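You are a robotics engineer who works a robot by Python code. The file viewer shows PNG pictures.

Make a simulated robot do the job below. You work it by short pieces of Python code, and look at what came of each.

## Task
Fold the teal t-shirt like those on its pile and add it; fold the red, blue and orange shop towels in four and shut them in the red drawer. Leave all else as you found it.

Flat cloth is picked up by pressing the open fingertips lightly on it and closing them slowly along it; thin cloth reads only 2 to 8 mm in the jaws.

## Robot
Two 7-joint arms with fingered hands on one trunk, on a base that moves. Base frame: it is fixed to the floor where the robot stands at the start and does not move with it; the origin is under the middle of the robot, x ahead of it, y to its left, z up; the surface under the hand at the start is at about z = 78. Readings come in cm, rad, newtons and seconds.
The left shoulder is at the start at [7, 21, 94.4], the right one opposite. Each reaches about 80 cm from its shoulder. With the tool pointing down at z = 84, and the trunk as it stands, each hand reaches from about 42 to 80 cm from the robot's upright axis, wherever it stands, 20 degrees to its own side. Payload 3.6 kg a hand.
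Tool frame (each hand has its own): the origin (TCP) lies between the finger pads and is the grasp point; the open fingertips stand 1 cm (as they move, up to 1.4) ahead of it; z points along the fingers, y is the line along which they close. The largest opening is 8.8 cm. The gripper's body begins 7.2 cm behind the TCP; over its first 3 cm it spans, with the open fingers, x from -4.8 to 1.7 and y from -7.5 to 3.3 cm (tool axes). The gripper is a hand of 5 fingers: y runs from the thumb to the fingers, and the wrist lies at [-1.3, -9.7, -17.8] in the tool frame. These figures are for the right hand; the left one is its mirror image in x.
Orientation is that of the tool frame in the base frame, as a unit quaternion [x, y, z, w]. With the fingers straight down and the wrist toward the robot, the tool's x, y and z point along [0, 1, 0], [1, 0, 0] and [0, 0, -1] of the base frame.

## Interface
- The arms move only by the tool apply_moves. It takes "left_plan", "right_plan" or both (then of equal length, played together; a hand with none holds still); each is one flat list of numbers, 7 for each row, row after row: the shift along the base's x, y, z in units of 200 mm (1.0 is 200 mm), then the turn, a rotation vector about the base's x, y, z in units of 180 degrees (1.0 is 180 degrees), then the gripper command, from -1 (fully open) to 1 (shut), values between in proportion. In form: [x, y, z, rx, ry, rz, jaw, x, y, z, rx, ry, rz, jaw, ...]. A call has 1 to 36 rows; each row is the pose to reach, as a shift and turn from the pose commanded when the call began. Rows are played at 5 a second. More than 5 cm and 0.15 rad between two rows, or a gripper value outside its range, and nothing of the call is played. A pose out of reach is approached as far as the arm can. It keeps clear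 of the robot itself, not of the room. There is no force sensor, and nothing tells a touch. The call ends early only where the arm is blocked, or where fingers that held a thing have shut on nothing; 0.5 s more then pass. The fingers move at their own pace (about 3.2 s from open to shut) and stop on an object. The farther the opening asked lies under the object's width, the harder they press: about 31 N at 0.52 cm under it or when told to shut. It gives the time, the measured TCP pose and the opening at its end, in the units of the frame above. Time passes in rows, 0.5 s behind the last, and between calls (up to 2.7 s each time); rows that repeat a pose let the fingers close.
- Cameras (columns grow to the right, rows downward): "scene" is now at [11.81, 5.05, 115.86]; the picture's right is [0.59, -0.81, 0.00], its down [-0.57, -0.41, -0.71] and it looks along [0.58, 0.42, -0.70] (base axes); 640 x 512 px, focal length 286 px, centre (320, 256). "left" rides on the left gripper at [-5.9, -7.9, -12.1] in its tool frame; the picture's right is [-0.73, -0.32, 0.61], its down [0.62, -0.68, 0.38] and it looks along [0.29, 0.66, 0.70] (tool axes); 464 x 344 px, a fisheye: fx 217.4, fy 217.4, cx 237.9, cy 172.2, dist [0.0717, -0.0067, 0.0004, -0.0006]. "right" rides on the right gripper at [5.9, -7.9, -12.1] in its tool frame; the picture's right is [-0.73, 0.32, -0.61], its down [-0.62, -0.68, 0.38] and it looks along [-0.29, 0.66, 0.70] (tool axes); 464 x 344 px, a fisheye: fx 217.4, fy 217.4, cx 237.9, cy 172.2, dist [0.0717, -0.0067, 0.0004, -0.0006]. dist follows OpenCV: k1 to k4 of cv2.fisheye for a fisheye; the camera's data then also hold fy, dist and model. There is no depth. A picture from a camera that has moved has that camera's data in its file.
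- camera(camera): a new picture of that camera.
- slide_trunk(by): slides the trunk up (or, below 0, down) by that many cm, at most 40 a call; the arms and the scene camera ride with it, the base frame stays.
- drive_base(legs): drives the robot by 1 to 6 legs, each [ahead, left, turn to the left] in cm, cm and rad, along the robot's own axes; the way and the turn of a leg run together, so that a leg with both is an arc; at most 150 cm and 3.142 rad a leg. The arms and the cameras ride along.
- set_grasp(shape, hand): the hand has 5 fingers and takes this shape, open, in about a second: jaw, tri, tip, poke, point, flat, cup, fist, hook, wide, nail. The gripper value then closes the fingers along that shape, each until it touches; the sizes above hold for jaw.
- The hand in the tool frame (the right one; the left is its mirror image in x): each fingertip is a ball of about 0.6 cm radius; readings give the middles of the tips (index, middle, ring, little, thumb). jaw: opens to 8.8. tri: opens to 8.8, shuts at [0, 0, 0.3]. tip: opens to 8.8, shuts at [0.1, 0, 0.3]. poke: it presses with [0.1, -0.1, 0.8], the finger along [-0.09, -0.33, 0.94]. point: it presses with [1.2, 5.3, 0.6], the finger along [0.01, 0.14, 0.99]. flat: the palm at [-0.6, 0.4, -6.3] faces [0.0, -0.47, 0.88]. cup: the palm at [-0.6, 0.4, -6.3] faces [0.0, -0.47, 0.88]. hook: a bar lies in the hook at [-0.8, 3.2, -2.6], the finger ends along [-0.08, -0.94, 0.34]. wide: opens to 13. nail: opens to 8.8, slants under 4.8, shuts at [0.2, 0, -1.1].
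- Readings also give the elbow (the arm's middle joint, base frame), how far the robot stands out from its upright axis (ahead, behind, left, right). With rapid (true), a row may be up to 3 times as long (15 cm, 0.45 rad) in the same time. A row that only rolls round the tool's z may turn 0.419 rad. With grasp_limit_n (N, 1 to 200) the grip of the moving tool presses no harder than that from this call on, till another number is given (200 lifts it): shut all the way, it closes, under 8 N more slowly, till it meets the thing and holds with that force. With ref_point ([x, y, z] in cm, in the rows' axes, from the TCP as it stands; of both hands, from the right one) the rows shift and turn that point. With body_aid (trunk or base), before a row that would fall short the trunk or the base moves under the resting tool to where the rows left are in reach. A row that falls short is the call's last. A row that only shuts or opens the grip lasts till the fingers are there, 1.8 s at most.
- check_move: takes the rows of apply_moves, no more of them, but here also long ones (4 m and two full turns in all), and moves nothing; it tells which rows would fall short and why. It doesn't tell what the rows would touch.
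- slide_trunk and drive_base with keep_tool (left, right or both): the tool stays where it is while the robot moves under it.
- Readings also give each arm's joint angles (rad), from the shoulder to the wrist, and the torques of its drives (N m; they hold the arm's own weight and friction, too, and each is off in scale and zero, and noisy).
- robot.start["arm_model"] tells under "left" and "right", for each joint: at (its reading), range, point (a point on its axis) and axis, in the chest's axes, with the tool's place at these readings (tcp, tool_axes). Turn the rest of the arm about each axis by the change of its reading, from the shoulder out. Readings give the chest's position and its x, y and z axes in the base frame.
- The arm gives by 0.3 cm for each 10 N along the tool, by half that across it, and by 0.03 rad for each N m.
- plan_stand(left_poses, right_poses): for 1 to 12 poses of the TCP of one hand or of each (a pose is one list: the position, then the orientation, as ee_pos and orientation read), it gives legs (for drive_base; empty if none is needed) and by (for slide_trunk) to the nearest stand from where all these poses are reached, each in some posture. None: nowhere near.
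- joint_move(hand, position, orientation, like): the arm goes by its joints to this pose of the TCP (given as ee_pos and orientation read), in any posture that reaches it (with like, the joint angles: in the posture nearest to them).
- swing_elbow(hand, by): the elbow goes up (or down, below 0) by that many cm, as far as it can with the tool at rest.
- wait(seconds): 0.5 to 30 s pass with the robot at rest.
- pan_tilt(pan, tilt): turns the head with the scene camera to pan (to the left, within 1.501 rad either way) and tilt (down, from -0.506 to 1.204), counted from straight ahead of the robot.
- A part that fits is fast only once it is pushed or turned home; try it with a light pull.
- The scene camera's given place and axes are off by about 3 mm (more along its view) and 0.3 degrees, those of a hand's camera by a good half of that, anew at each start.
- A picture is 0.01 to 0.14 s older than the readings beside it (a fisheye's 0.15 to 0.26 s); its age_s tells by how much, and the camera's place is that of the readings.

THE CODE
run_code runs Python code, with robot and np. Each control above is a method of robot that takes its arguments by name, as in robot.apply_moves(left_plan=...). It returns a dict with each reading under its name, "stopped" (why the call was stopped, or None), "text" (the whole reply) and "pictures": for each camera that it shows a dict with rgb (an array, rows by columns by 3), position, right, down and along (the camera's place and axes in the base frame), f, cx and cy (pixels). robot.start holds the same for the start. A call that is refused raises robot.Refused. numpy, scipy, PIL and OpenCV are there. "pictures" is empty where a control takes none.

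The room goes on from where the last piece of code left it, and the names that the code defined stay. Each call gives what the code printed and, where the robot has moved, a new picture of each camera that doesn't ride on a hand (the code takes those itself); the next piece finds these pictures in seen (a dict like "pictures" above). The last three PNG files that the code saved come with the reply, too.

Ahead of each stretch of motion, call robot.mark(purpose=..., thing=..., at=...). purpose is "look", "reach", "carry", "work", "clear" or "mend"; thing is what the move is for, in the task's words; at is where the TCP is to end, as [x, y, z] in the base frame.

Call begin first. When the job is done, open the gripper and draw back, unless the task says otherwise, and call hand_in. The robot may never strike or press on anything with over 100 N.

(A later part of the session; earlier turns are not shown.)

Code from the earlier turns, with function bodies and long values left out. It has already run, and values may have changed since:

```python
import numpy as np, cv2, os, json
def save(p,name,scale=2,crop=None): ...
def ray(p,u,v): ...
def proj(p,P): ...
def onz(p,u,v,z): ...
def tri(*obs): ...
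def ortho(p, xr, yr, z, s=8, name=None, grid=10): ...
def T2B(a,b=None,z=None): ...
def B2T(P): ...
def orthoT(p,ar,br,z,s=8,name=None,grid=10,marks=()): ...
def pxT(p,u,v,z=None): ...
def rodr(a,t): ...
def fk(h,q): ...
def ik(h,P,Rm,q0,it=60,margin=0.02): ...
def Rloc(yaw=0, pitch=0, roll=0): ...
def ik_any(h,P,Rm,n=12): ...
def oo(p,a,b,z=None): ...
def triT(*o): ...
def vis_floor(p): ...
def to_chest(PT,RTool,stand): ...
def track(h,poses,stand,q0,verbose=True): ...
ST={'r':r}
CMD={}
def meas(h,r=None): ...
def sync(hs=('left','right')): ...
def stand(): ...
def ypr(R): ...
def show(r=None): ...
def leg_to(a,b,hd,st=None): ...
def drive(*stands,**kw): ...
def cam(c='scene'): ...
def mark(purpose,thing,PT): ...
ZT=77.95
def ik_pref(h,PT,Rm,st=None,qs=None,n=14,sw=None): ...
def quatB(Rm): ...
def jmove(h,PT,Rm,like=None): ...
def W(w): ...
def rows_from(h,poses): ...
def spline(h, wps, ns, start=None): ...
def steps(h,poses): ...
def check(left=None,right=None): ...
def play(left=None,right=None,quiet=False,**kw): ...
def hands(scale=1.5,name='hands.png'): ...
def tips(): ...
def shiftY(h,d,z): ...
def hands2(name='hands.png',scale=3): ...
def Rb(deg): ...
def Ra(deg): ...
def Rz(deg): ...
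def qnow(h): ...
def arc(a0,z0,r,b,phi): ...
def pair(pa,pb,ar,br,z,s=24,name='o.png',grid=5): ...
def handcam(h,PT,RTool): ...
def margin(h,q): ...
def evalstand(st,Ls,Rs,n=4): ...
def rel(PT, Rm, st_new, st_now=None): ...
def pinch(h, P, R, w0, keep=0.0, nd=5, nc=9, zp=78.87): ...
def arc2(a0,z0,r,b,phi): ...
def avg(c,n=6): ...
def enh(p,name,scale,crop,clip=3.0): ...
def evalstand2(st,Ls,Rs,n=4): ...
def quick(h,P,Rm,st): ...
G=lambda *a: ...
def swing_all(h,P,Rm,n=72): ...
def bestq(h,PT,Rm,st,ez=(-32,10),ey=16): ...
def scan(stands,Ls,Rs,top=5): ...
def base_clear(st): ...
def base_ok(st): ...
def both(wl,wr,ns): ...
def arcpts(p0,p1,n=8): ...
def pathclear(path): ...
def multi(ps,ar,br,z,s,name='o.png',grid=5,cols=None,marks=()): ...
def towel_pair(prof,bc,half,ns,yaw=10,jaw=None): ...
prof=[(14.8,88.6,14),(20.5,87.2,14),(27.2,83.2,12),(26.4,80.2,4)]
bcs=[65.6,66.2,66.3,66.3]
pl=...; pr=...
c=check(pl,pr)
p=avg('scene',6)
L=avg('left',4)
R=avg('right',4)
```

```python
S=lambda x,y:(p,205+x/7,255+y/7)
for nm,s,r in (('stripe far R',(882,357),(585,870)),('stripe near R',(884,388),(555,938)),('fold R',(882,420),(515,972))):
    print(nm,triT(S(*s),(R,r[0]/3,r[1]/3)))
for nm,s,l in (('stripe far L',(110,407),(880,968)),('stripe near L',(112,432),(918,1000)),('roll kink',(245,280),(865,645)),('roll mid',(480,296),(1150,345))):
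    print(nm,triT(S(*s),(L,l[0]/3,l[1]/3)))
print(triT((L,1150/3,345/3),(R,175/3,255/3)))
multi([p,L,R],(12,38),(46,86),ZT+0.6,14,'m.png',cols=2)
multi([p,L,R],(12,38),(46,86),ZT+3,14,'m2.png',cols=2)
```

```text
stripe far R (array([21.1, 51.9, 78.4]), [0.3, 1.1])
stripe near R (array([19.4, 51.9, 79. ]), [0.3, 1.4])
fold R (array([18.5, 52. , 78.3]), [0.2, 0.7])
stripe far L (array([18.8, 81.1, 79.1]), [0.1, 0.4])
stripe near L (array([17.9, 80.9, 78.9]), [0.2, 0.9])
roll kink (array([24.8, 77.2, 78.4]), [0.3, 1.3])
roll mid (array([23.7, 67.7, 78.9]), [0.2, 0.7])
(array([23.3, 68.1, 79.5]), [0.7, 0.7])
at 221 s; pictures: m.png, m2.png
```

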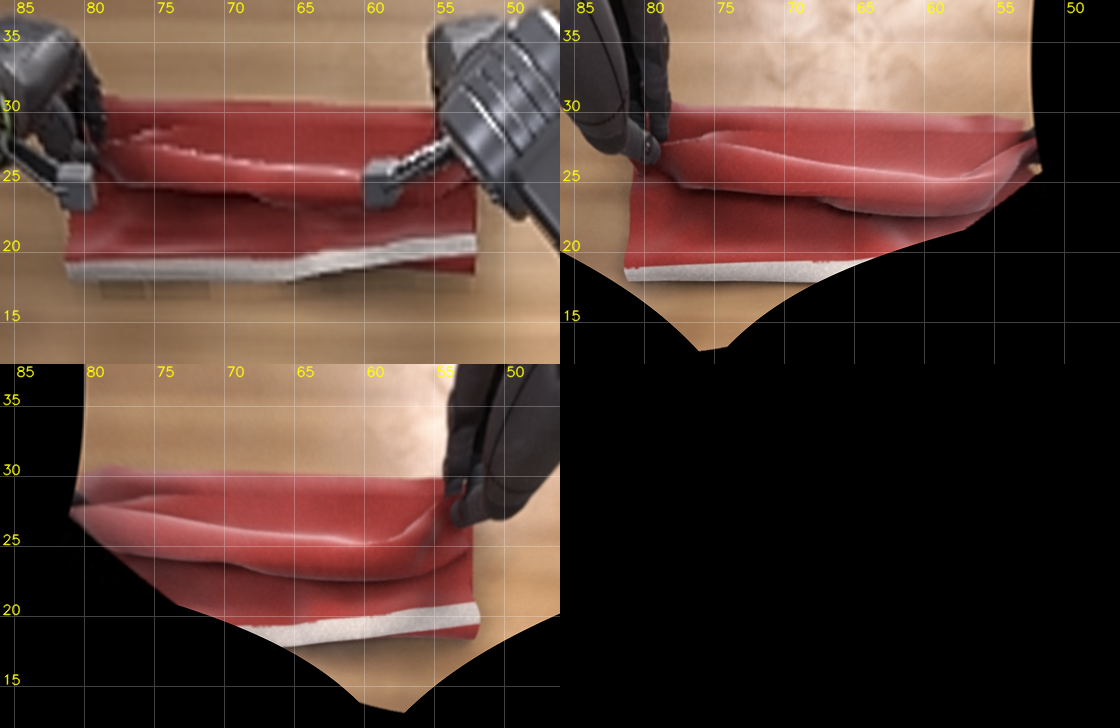

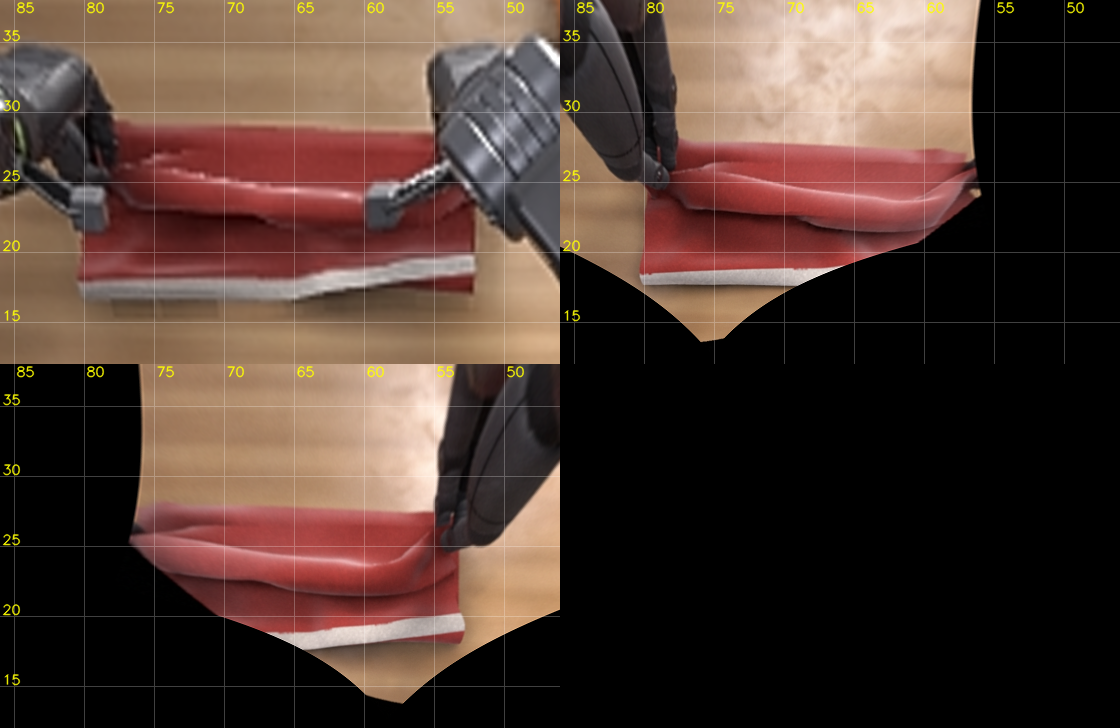

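```python
prof=[(22,84.5,6),(14,85.2,6),(19.5,84.6,6),(23.6,82.6,4),(25.6,80.3,0)]
pl,pr=both([((a,66.45+13.0,z),Rloc(-10,p),None) for (a,z,p) in prof],[((a-0.7,66.45-13.0,z),Rloc(10,p),None) for (a,z,p) in prof],[3,4,4,3,3])
c=check(pl,pr)
if 'every row is in reach' in c['text']:
    mark('mend','red towel',(24.9,53.45,80.3))
    play(pl,pr)
    p=avg('scene',4); L=avg('left',3); R=avg('right',3)
    multi([p,L,R],(12,38),(46,86),ZT+0.6,16,'m.png',cols=2)
    hands2()
```

```text
every row is in reach
left fingertips at the last pose, as now bent (base frame): [[61.1, 100.5, 80.0], [61.0, 101.9, 80.0], [60.6, 103.3, 80.3], [60.8, 104.6, 81.3], [59.8, 100.8, 80.2]]
right fingertips at the last pose, as now bent (base frame): [[65.8, 76.3, 80.0], [66.4, 75.0, 80.0], [66.4, 73.6, 80.2], [67.0, 72.5, 81.3], [64.8, 75.7, 80.3]]
t 224.9 stopped None stand [-33.1  54.8  -0.2 125. ]
  left [25.61 79.38 80.22] [-12.9  -0.2  -0. ] w 0.49 q [ 0.6   0.69 -0.9   1.36  0.68 -0.77  0.37] elb [-10.  94. 105.]
  right [24.83 53.55 80.29] [10.4 -0.2  0.1] w 0.58 q [ 0.55  0.1  -0.78  1.26  0.1  -1.05  0.59] elb [ -8.  33. 100.]
at 225 s; pictures: scene, m.png, hands.png
```

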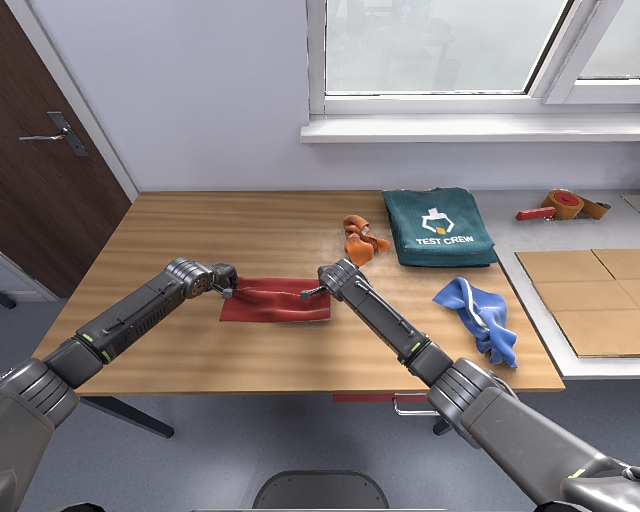

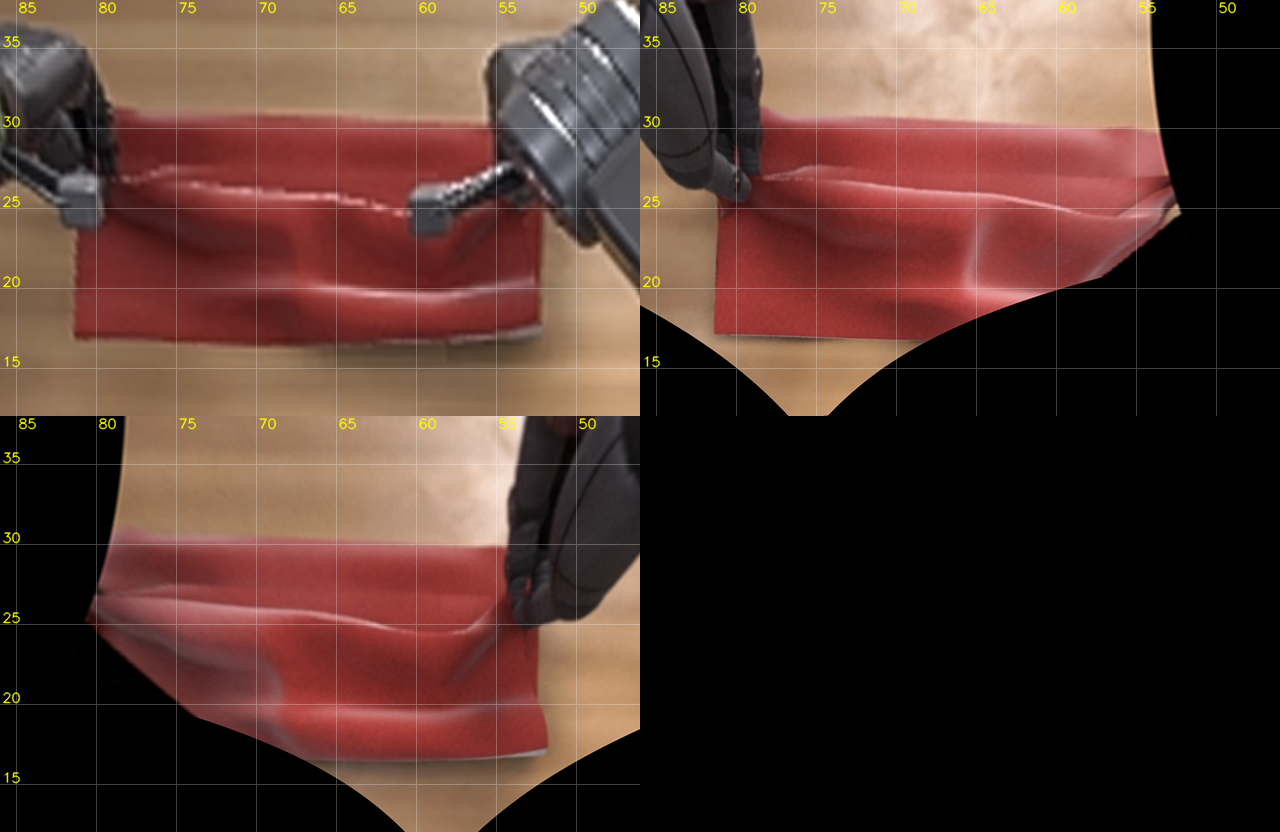

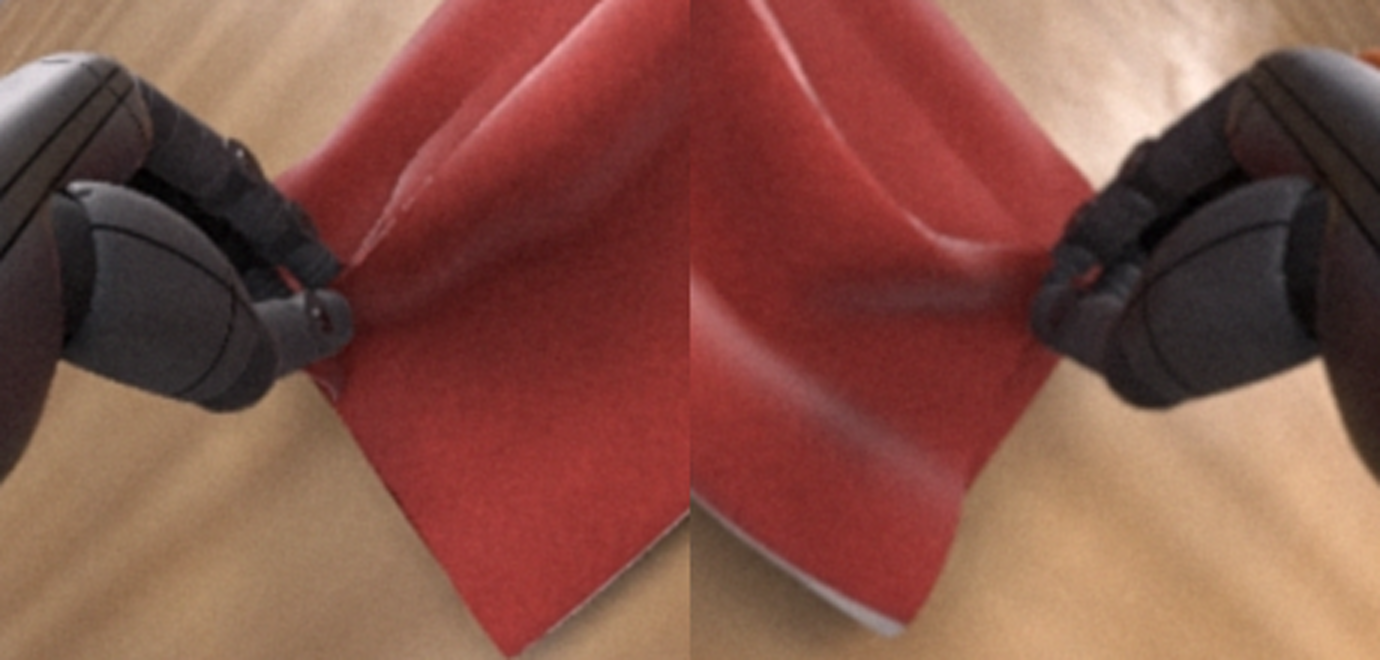

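```python
def spread(h,P,w=4.8,zp=79.05,n=8,up=7):
    R=CMD[h][1]; y=R[:,1].copy(); y[2]=0; P=np.array([P[0],P[1],zp]); d=w/2-0.3
    return spline(h,[(P,R,None),(P+y*0.3,R,W(1.3)),(P+y*d+[0,0,0.15],R,W(w)),(None,None,None),(P+y*d+[0,0,up],R,W(w))],[3,2,n,1,4])
pl=spread('left',(26.1,79.45)); pr=spread('right',(25.5,53.45))
c=check(pl,pr)
if 'every row is in reach' in c['text']:
    mark('clear','red towel',pr[-1][0])
    play(pl,pr)
    p=avg('scene',4); L=avg('left',3); R=avg('right',3)
    multi([p,L,R],(12,38),(46,86),ZT+0.6,16,'m.png',cols=2)
    hands2()
```

```text
every row is in reach
left fingertips at the last pose, as now bent (base frame): [[63.7, 100.7, 85.7], [63.6, 102.1, 85.7], [63.1, 103.5, 86.0], [63.3, 104.8, 87.0], [62.4, 101.0, 85.9]]
right fingertips at the last pose, as now bent (base frame): [[68.3, 77.2, 85.8], [68.9, 76.0, 85.8], [68.9, 74.6, 86.0], [69.5, 73.4, 87.1], [67.3, 76.6, 86.1]]
t 229.2 stopped None stand [-33.1  54.8  -0.2 125. ]
  left [28.18 79.02 85.98] [-12.9  -0.    0. ] w 4.76 q [ 0.72  0.7  -0.9   1.4   0.75 -0.89  0.36] elb [ -8.  94. 108.]
  right [27.54 53.89 86.03] [10.3 -0.1  0.1] w 4.69 q [ 0.66  0.09 -0.76  1.28  0.17 -1.16  0.56] elb [ -5.  33. 102.]
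at 229 s; pictures: scene, m.png, hands.png
```

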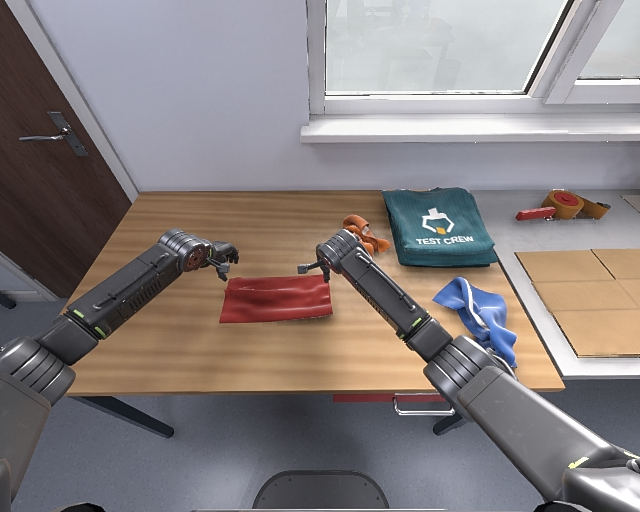

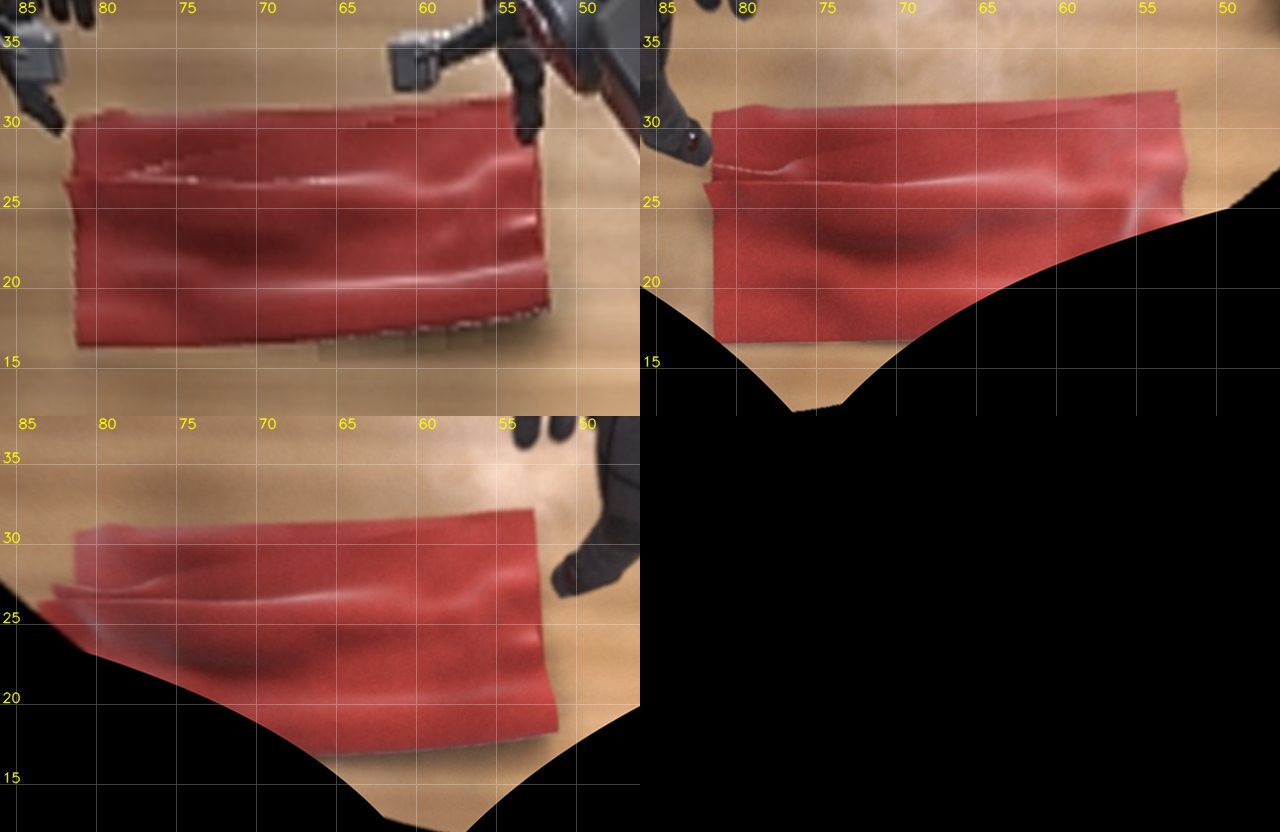

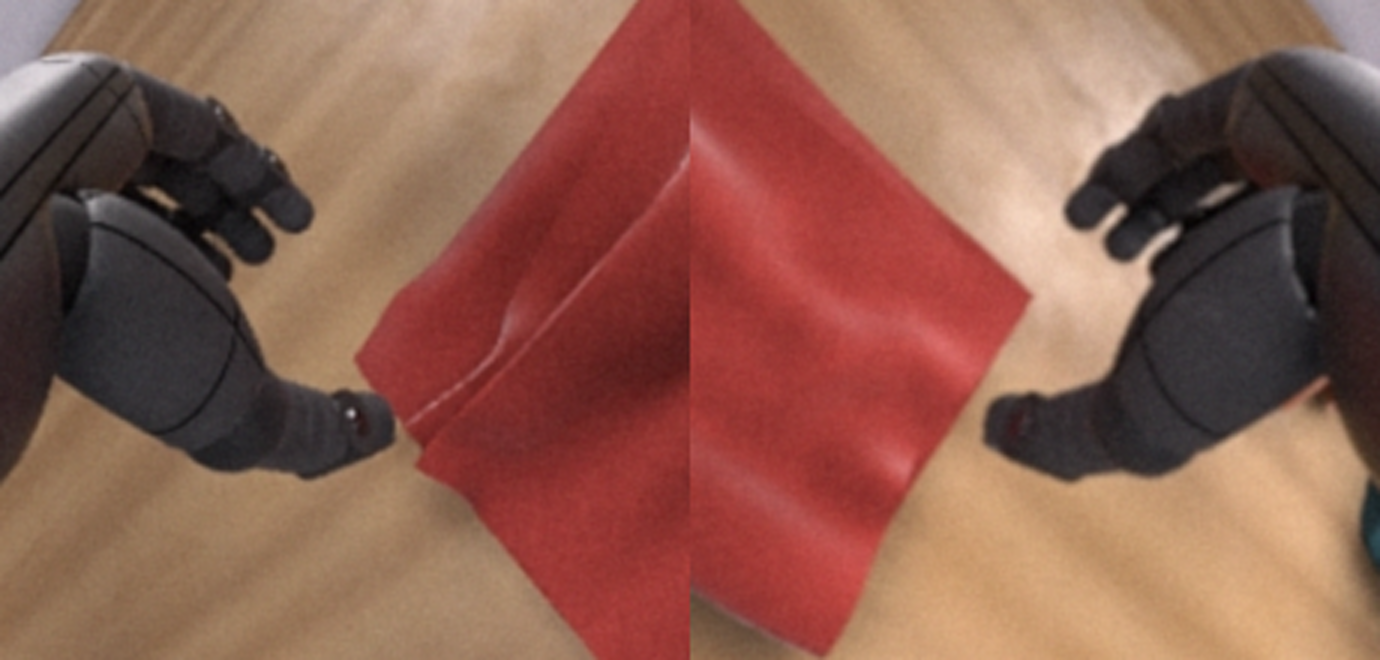

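```python
r=ST['r']
tips()
```

```text
   left [[-0.51, 3.03, 0.29], [0.94, 2.98, 0.37], [2.35, 2.98, -0.05], [3.6, 3.23, -1.0], [-0.02, -3.03, 0.24]] [12.55, 5.03, 4.84, 2.87, 0.02, 0.43, 0.02]
   right [[0.58, 2.95, 0.35], [-0.88, 2.98, 0.26], [-2.31, 3.01, 0.01], [-3.61, 3.15, -1.05], [0.02, -3.12, 0.19]] [12.78, -2.73, 1.21, 5.07, -0.23, 0.17, -0.14]
at 229 s; pictures: none, as the robot has not moved
```

```python
Rs=Rloc(-10,-8)
pl=spline('left',[((20.6,79.3,81.6),Rs,None),((21.4,79.3,79.8),None,None),((28.2,79.0,79.8),None,None),((30,79.0,86),Rloc(-10,0),None)],[4,2,7,3])
c=check(pl)
if 'every row is in reach' in c['text']:
    mark('mend','red towel',pl[-1][0])
    play(pl)
    p=avg('scene',4); L=avg('left',3); R=avg('right',3)
    multi([p,L,R],(12,38),(46,86),ZT+0.6,16,'m.png',cols=2)
    hands2()
```

```text
every row is in reach
left fingertips at the last pose, as now bent (base frame): [[67.6, 101.0, 85.7], [67.6, 102.4, 85.7], [67.6, 103.8, 86.0], [67.8, 105.1, 87.0], [61.6, 101.5, 85.7]]
t 232.9 stopped None stand [-33.1  54.8  -0.2 125. ]
  left [30.03 78.97 85.94] [-12.6  -0.   -0.2] w 4.76 q [ 0.77  0.66 -0.91  1.3   0.77 -0.87  0.32] elb [ -6.  93. 108.]
  right [27.53 53.92 86.02] [10.3 -0.1  0.1] w 4.69 q [ 0.66  0.09 -0.76  1.28  0.17 -1.16  0.56] elb [ -5.  33. 102.]
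at 233 s; pictures: scene, m.png, hands.png
```

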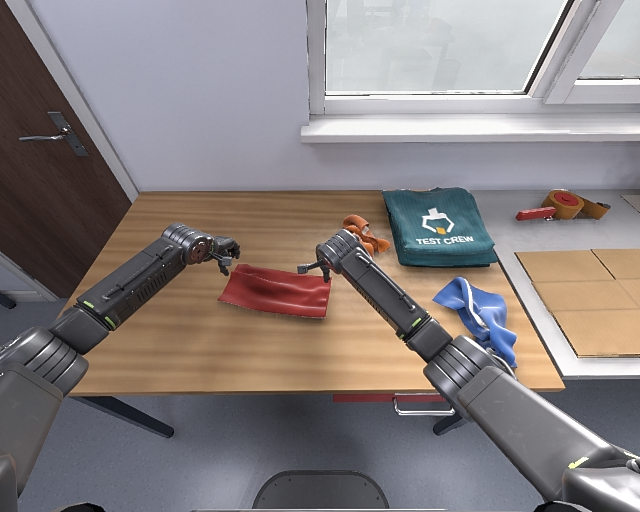

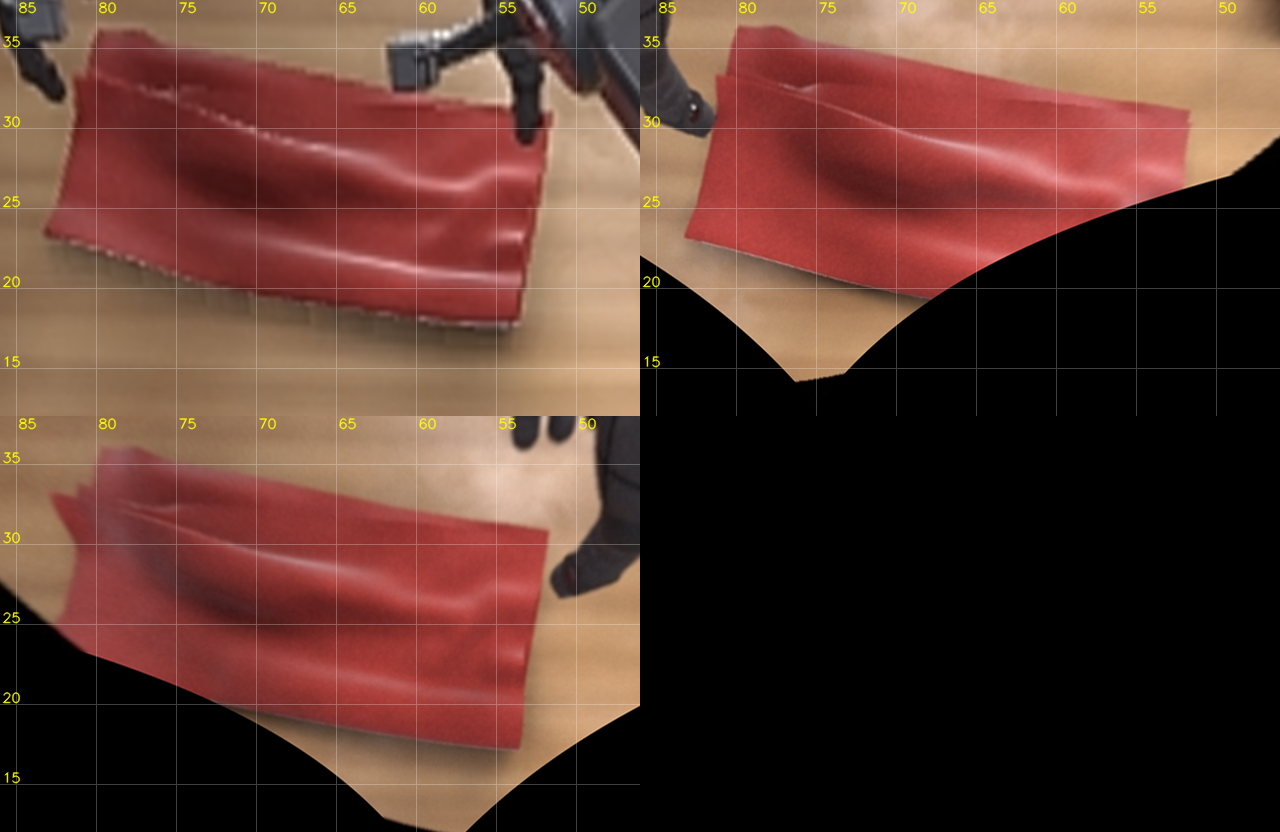

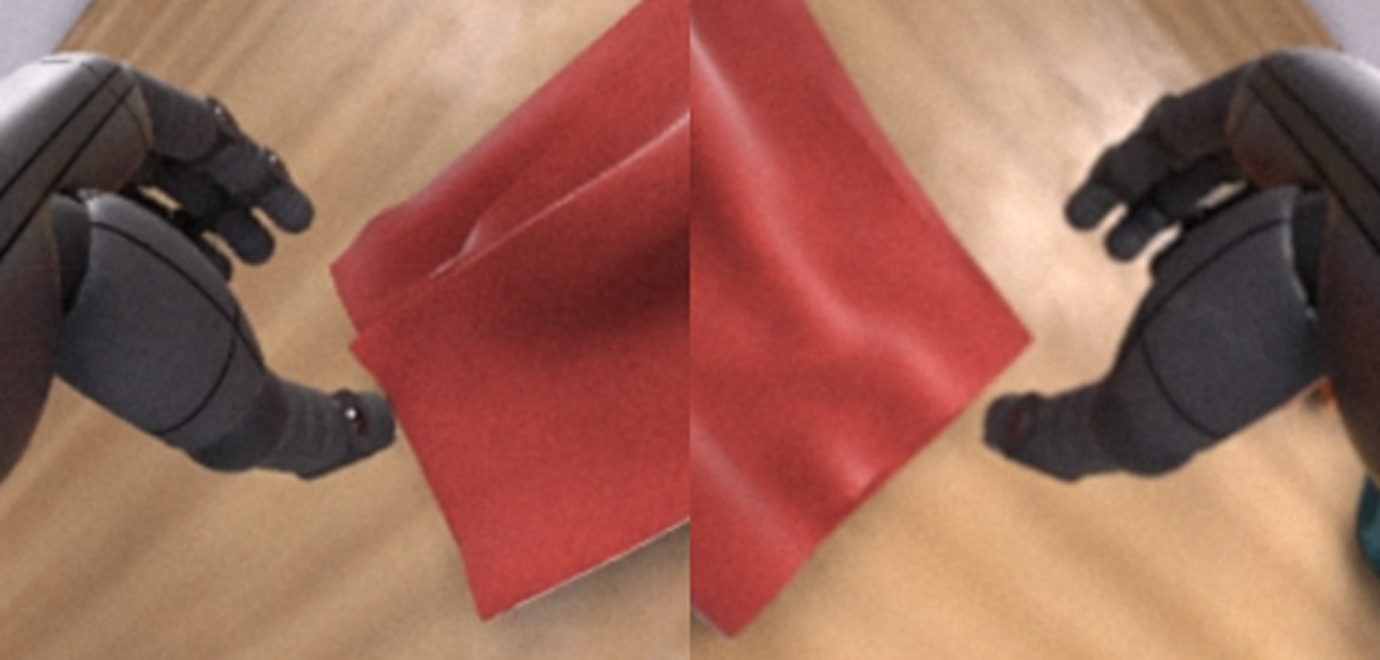

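```python
L=avg('left',6); R=avg('right',6); p=avg('scene',6)
enh(L,'l.png',6,(225,110,400,290))
enh(R,'r.png',8,(0,0,150,130))
multi([p,L,R],(26,39),(64,84),ZT+0.6,32,'m.png',cols=2)
```

```text
at 233 s; pictures: l.png, r.png, m.png
```

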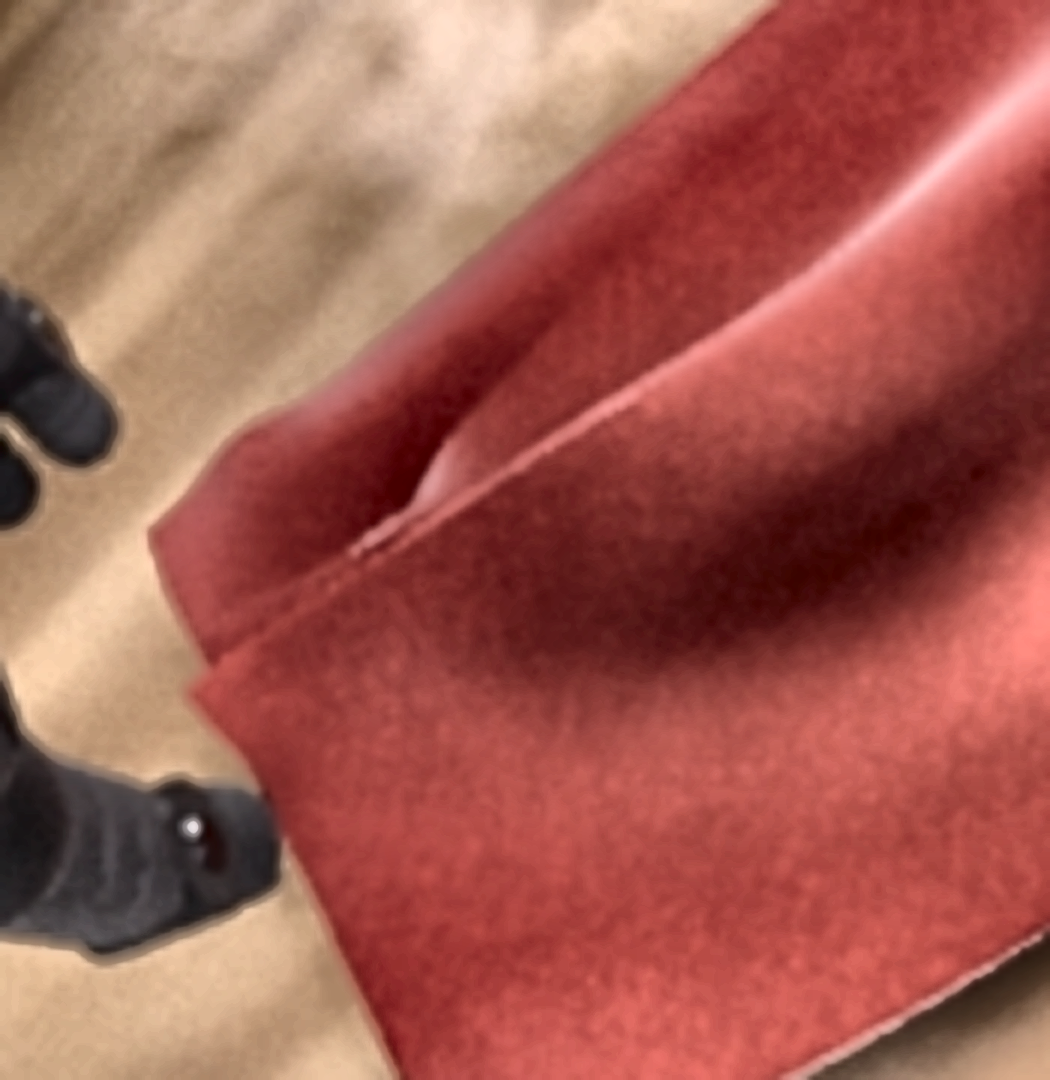

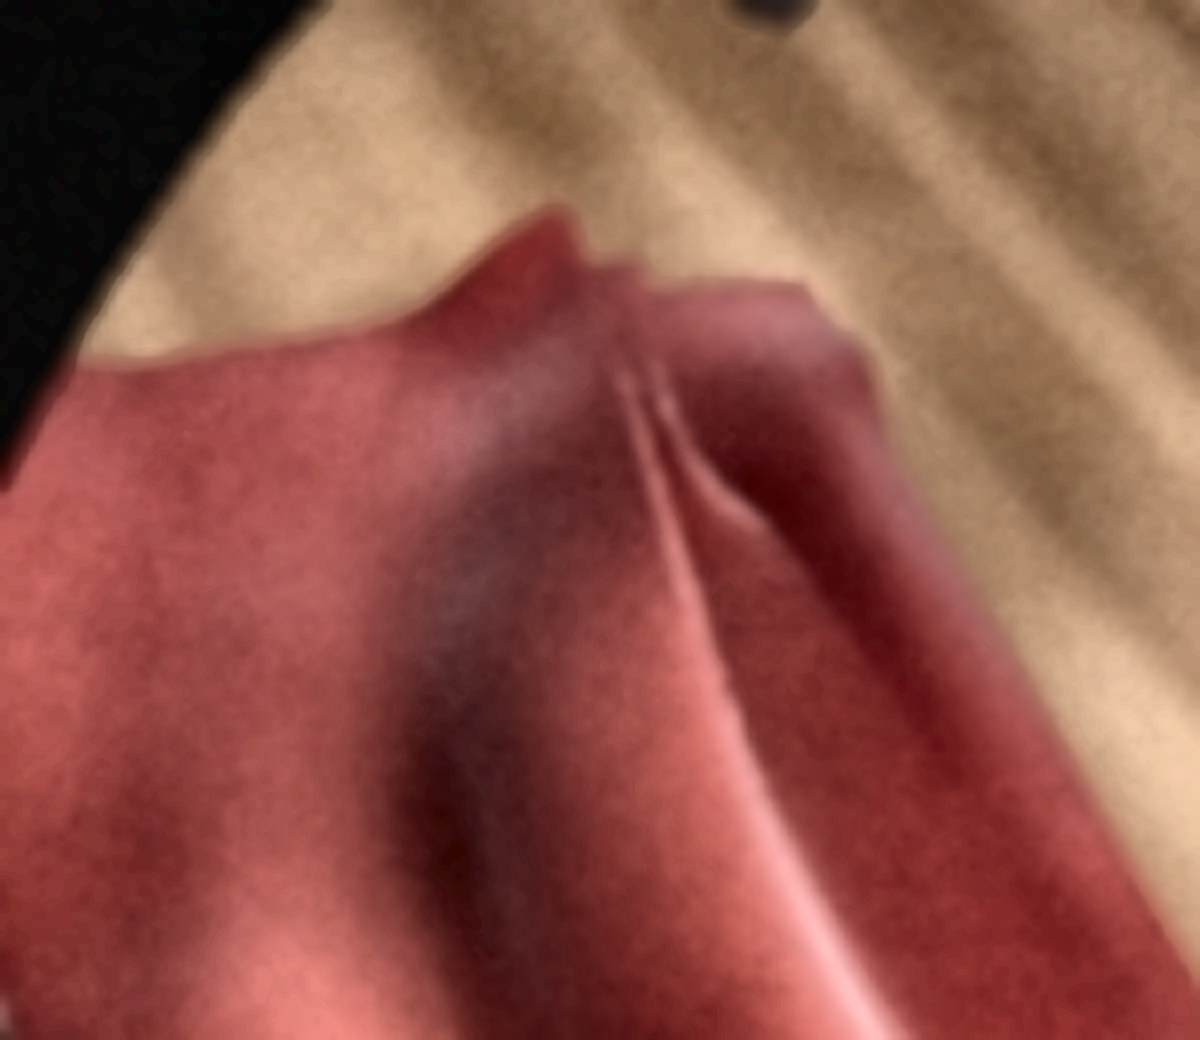

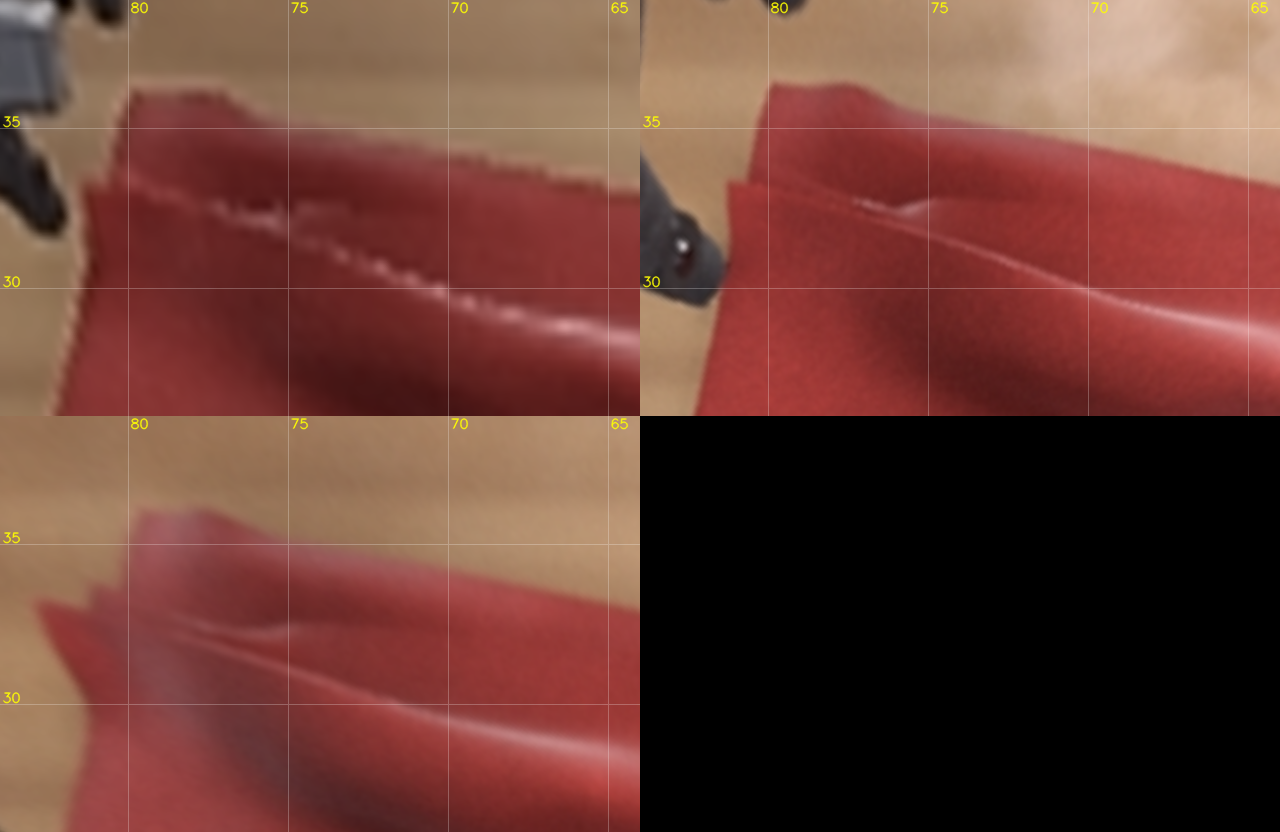

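```python
Lq=lambda x,y:(L,225+x/6,110+y/6); Rq=lambda x,y:(R,x/8,y/8)
for nm,l,r_ in (('crest tip',(192,693),(556,205)),('edge tip',(205,625),(640,262)),('flap kink',(450,440),(765,525)),('flap kink2',(412,507),(700,465)),('bottom corner',(150,535),(808,287)),('bottom kink',(250,432),(868,350))):
    print(nm,triT(Lq(*l),Rq(*r_)))
```

```text
crest tip (array([31.9, 80.6, 80.4]), [0.8, 0.6])
edge tip (array([33.2, 79.9, 79.4]), [1.0, 0.8])
flap kink (array([32.7, 74.8, 78.4]), [0.8, 0.7])
flap kink2 (array([32.2, 76. , 78.7]), [0.6, 0.5])
bottom corner (array([36.7, 80. , 77.9]), [0.3, 0.2])
bottom kink (array([35.7, 77. , 79. ]), [0.2, 0.2])
at 233 s; pictures: none, as the robot has not moved
```

```python
Rs=Rloc(-12,1.5); y=Rs[:,1].copy(); y[2]=0; P=np.array([28.7,73.6,79.05])
pl=spline('left',[(P+[0.1,0,3.2],Rs,W(5.3)),(P,None,None),(P,None,None),(P+y*1.4,None,W(8.1)),(None,None,None),(P+y*1.4+[0,1.5,7],None,None)],[4,4,1,7,1,4])
c=check(pl)
if 'every row is in reach' in c['text']:
    mark('mend','red towel',pl[-1][0])
    play(pl)
    p=avg('scene',4); L=avg('left',3); R=avg('right',3)
    multi([p,L,R],(14,40),(46,86),ZT+0.6,16,'m.png',cols=2)
    hands2()
```

```text
every row is in reach
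left fingertips at the last pose, as now bent (base frame): [[68.6, 96.8, 85.8], [68.6, 98.2, 85.8], [68.7, 99.6, 86.1], [68.9, 100.9, 87.1], [62.6, 97.5, 85.6]]
t 237.7 stopped None stand [-33.1  54.8  -0.2 125. ]
  left [30.09 74.8  85.95] [-14.7   1.5   0.2] w 8.0 q [ 0.77  0.6  -0.94  1.33  0.7  -0.88  0.37] elb [ -6.  91. 107.]
  right [27.53 53.92 86.02] [10.3 -0.1  0.1] w 4.69 q [ 0.66  0.09 -0.76  1.28  0.17 -1.17  0.56] elb [ -5.  33. 102.]
at 238 s; pictures: scene, m.png, hands.png
```

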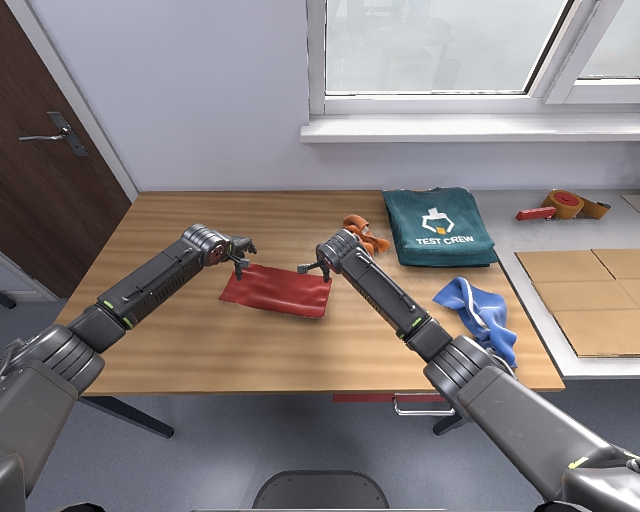

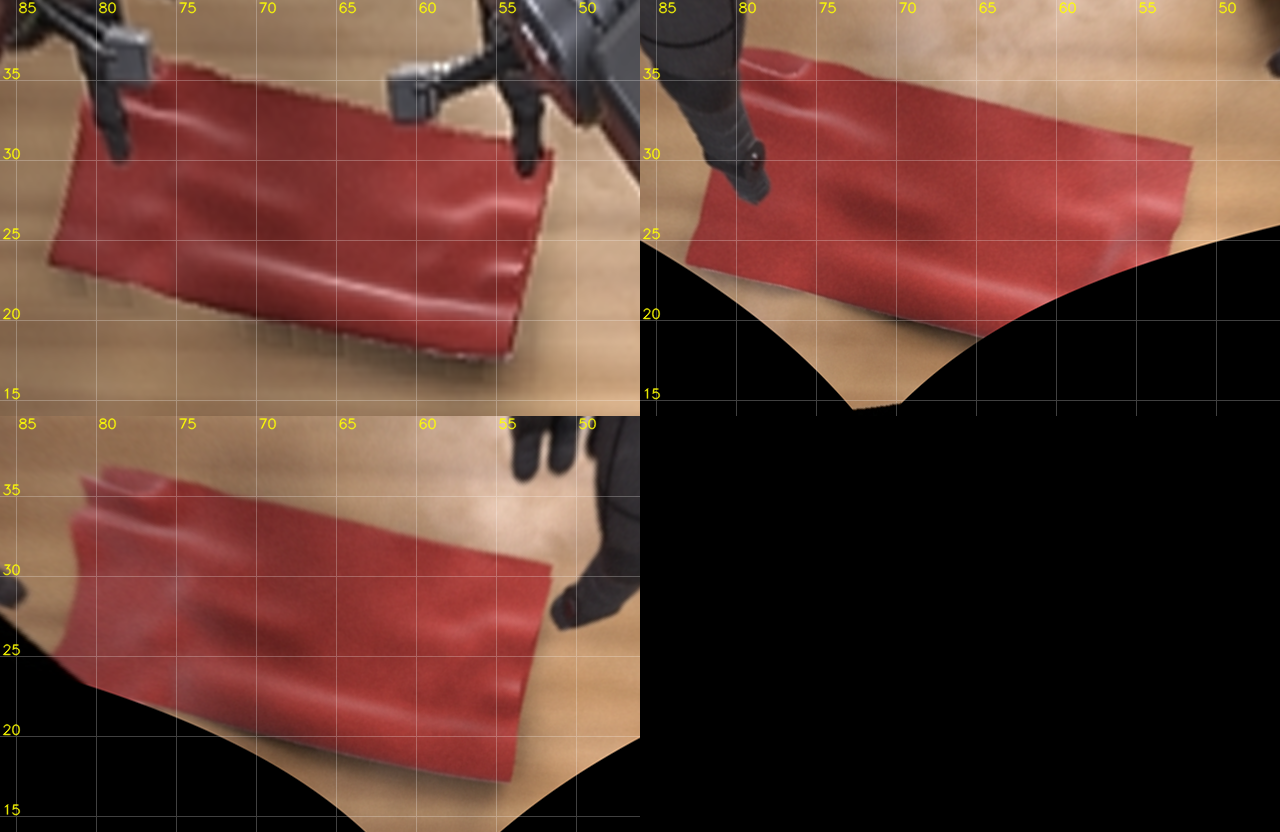

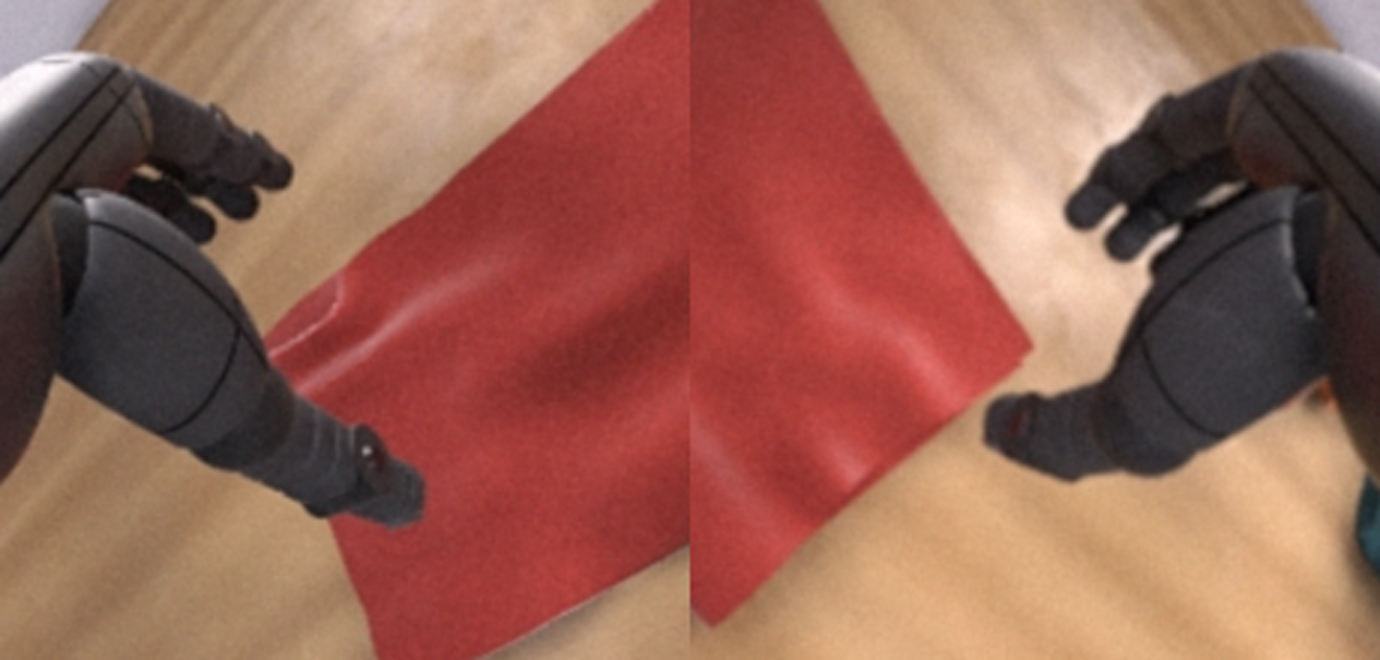

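```python
p=avg('scene',6)
enh(p,'d.png',7,(320,375,540,445))
orthoT(p,(-2,58),(-2,54),ZT+0.5,18,'o.png',5)
R=avg('right',3); save(R,'r.png',2)
```

```text
at 238 s; pictures: d.png, o.png, r.png
```

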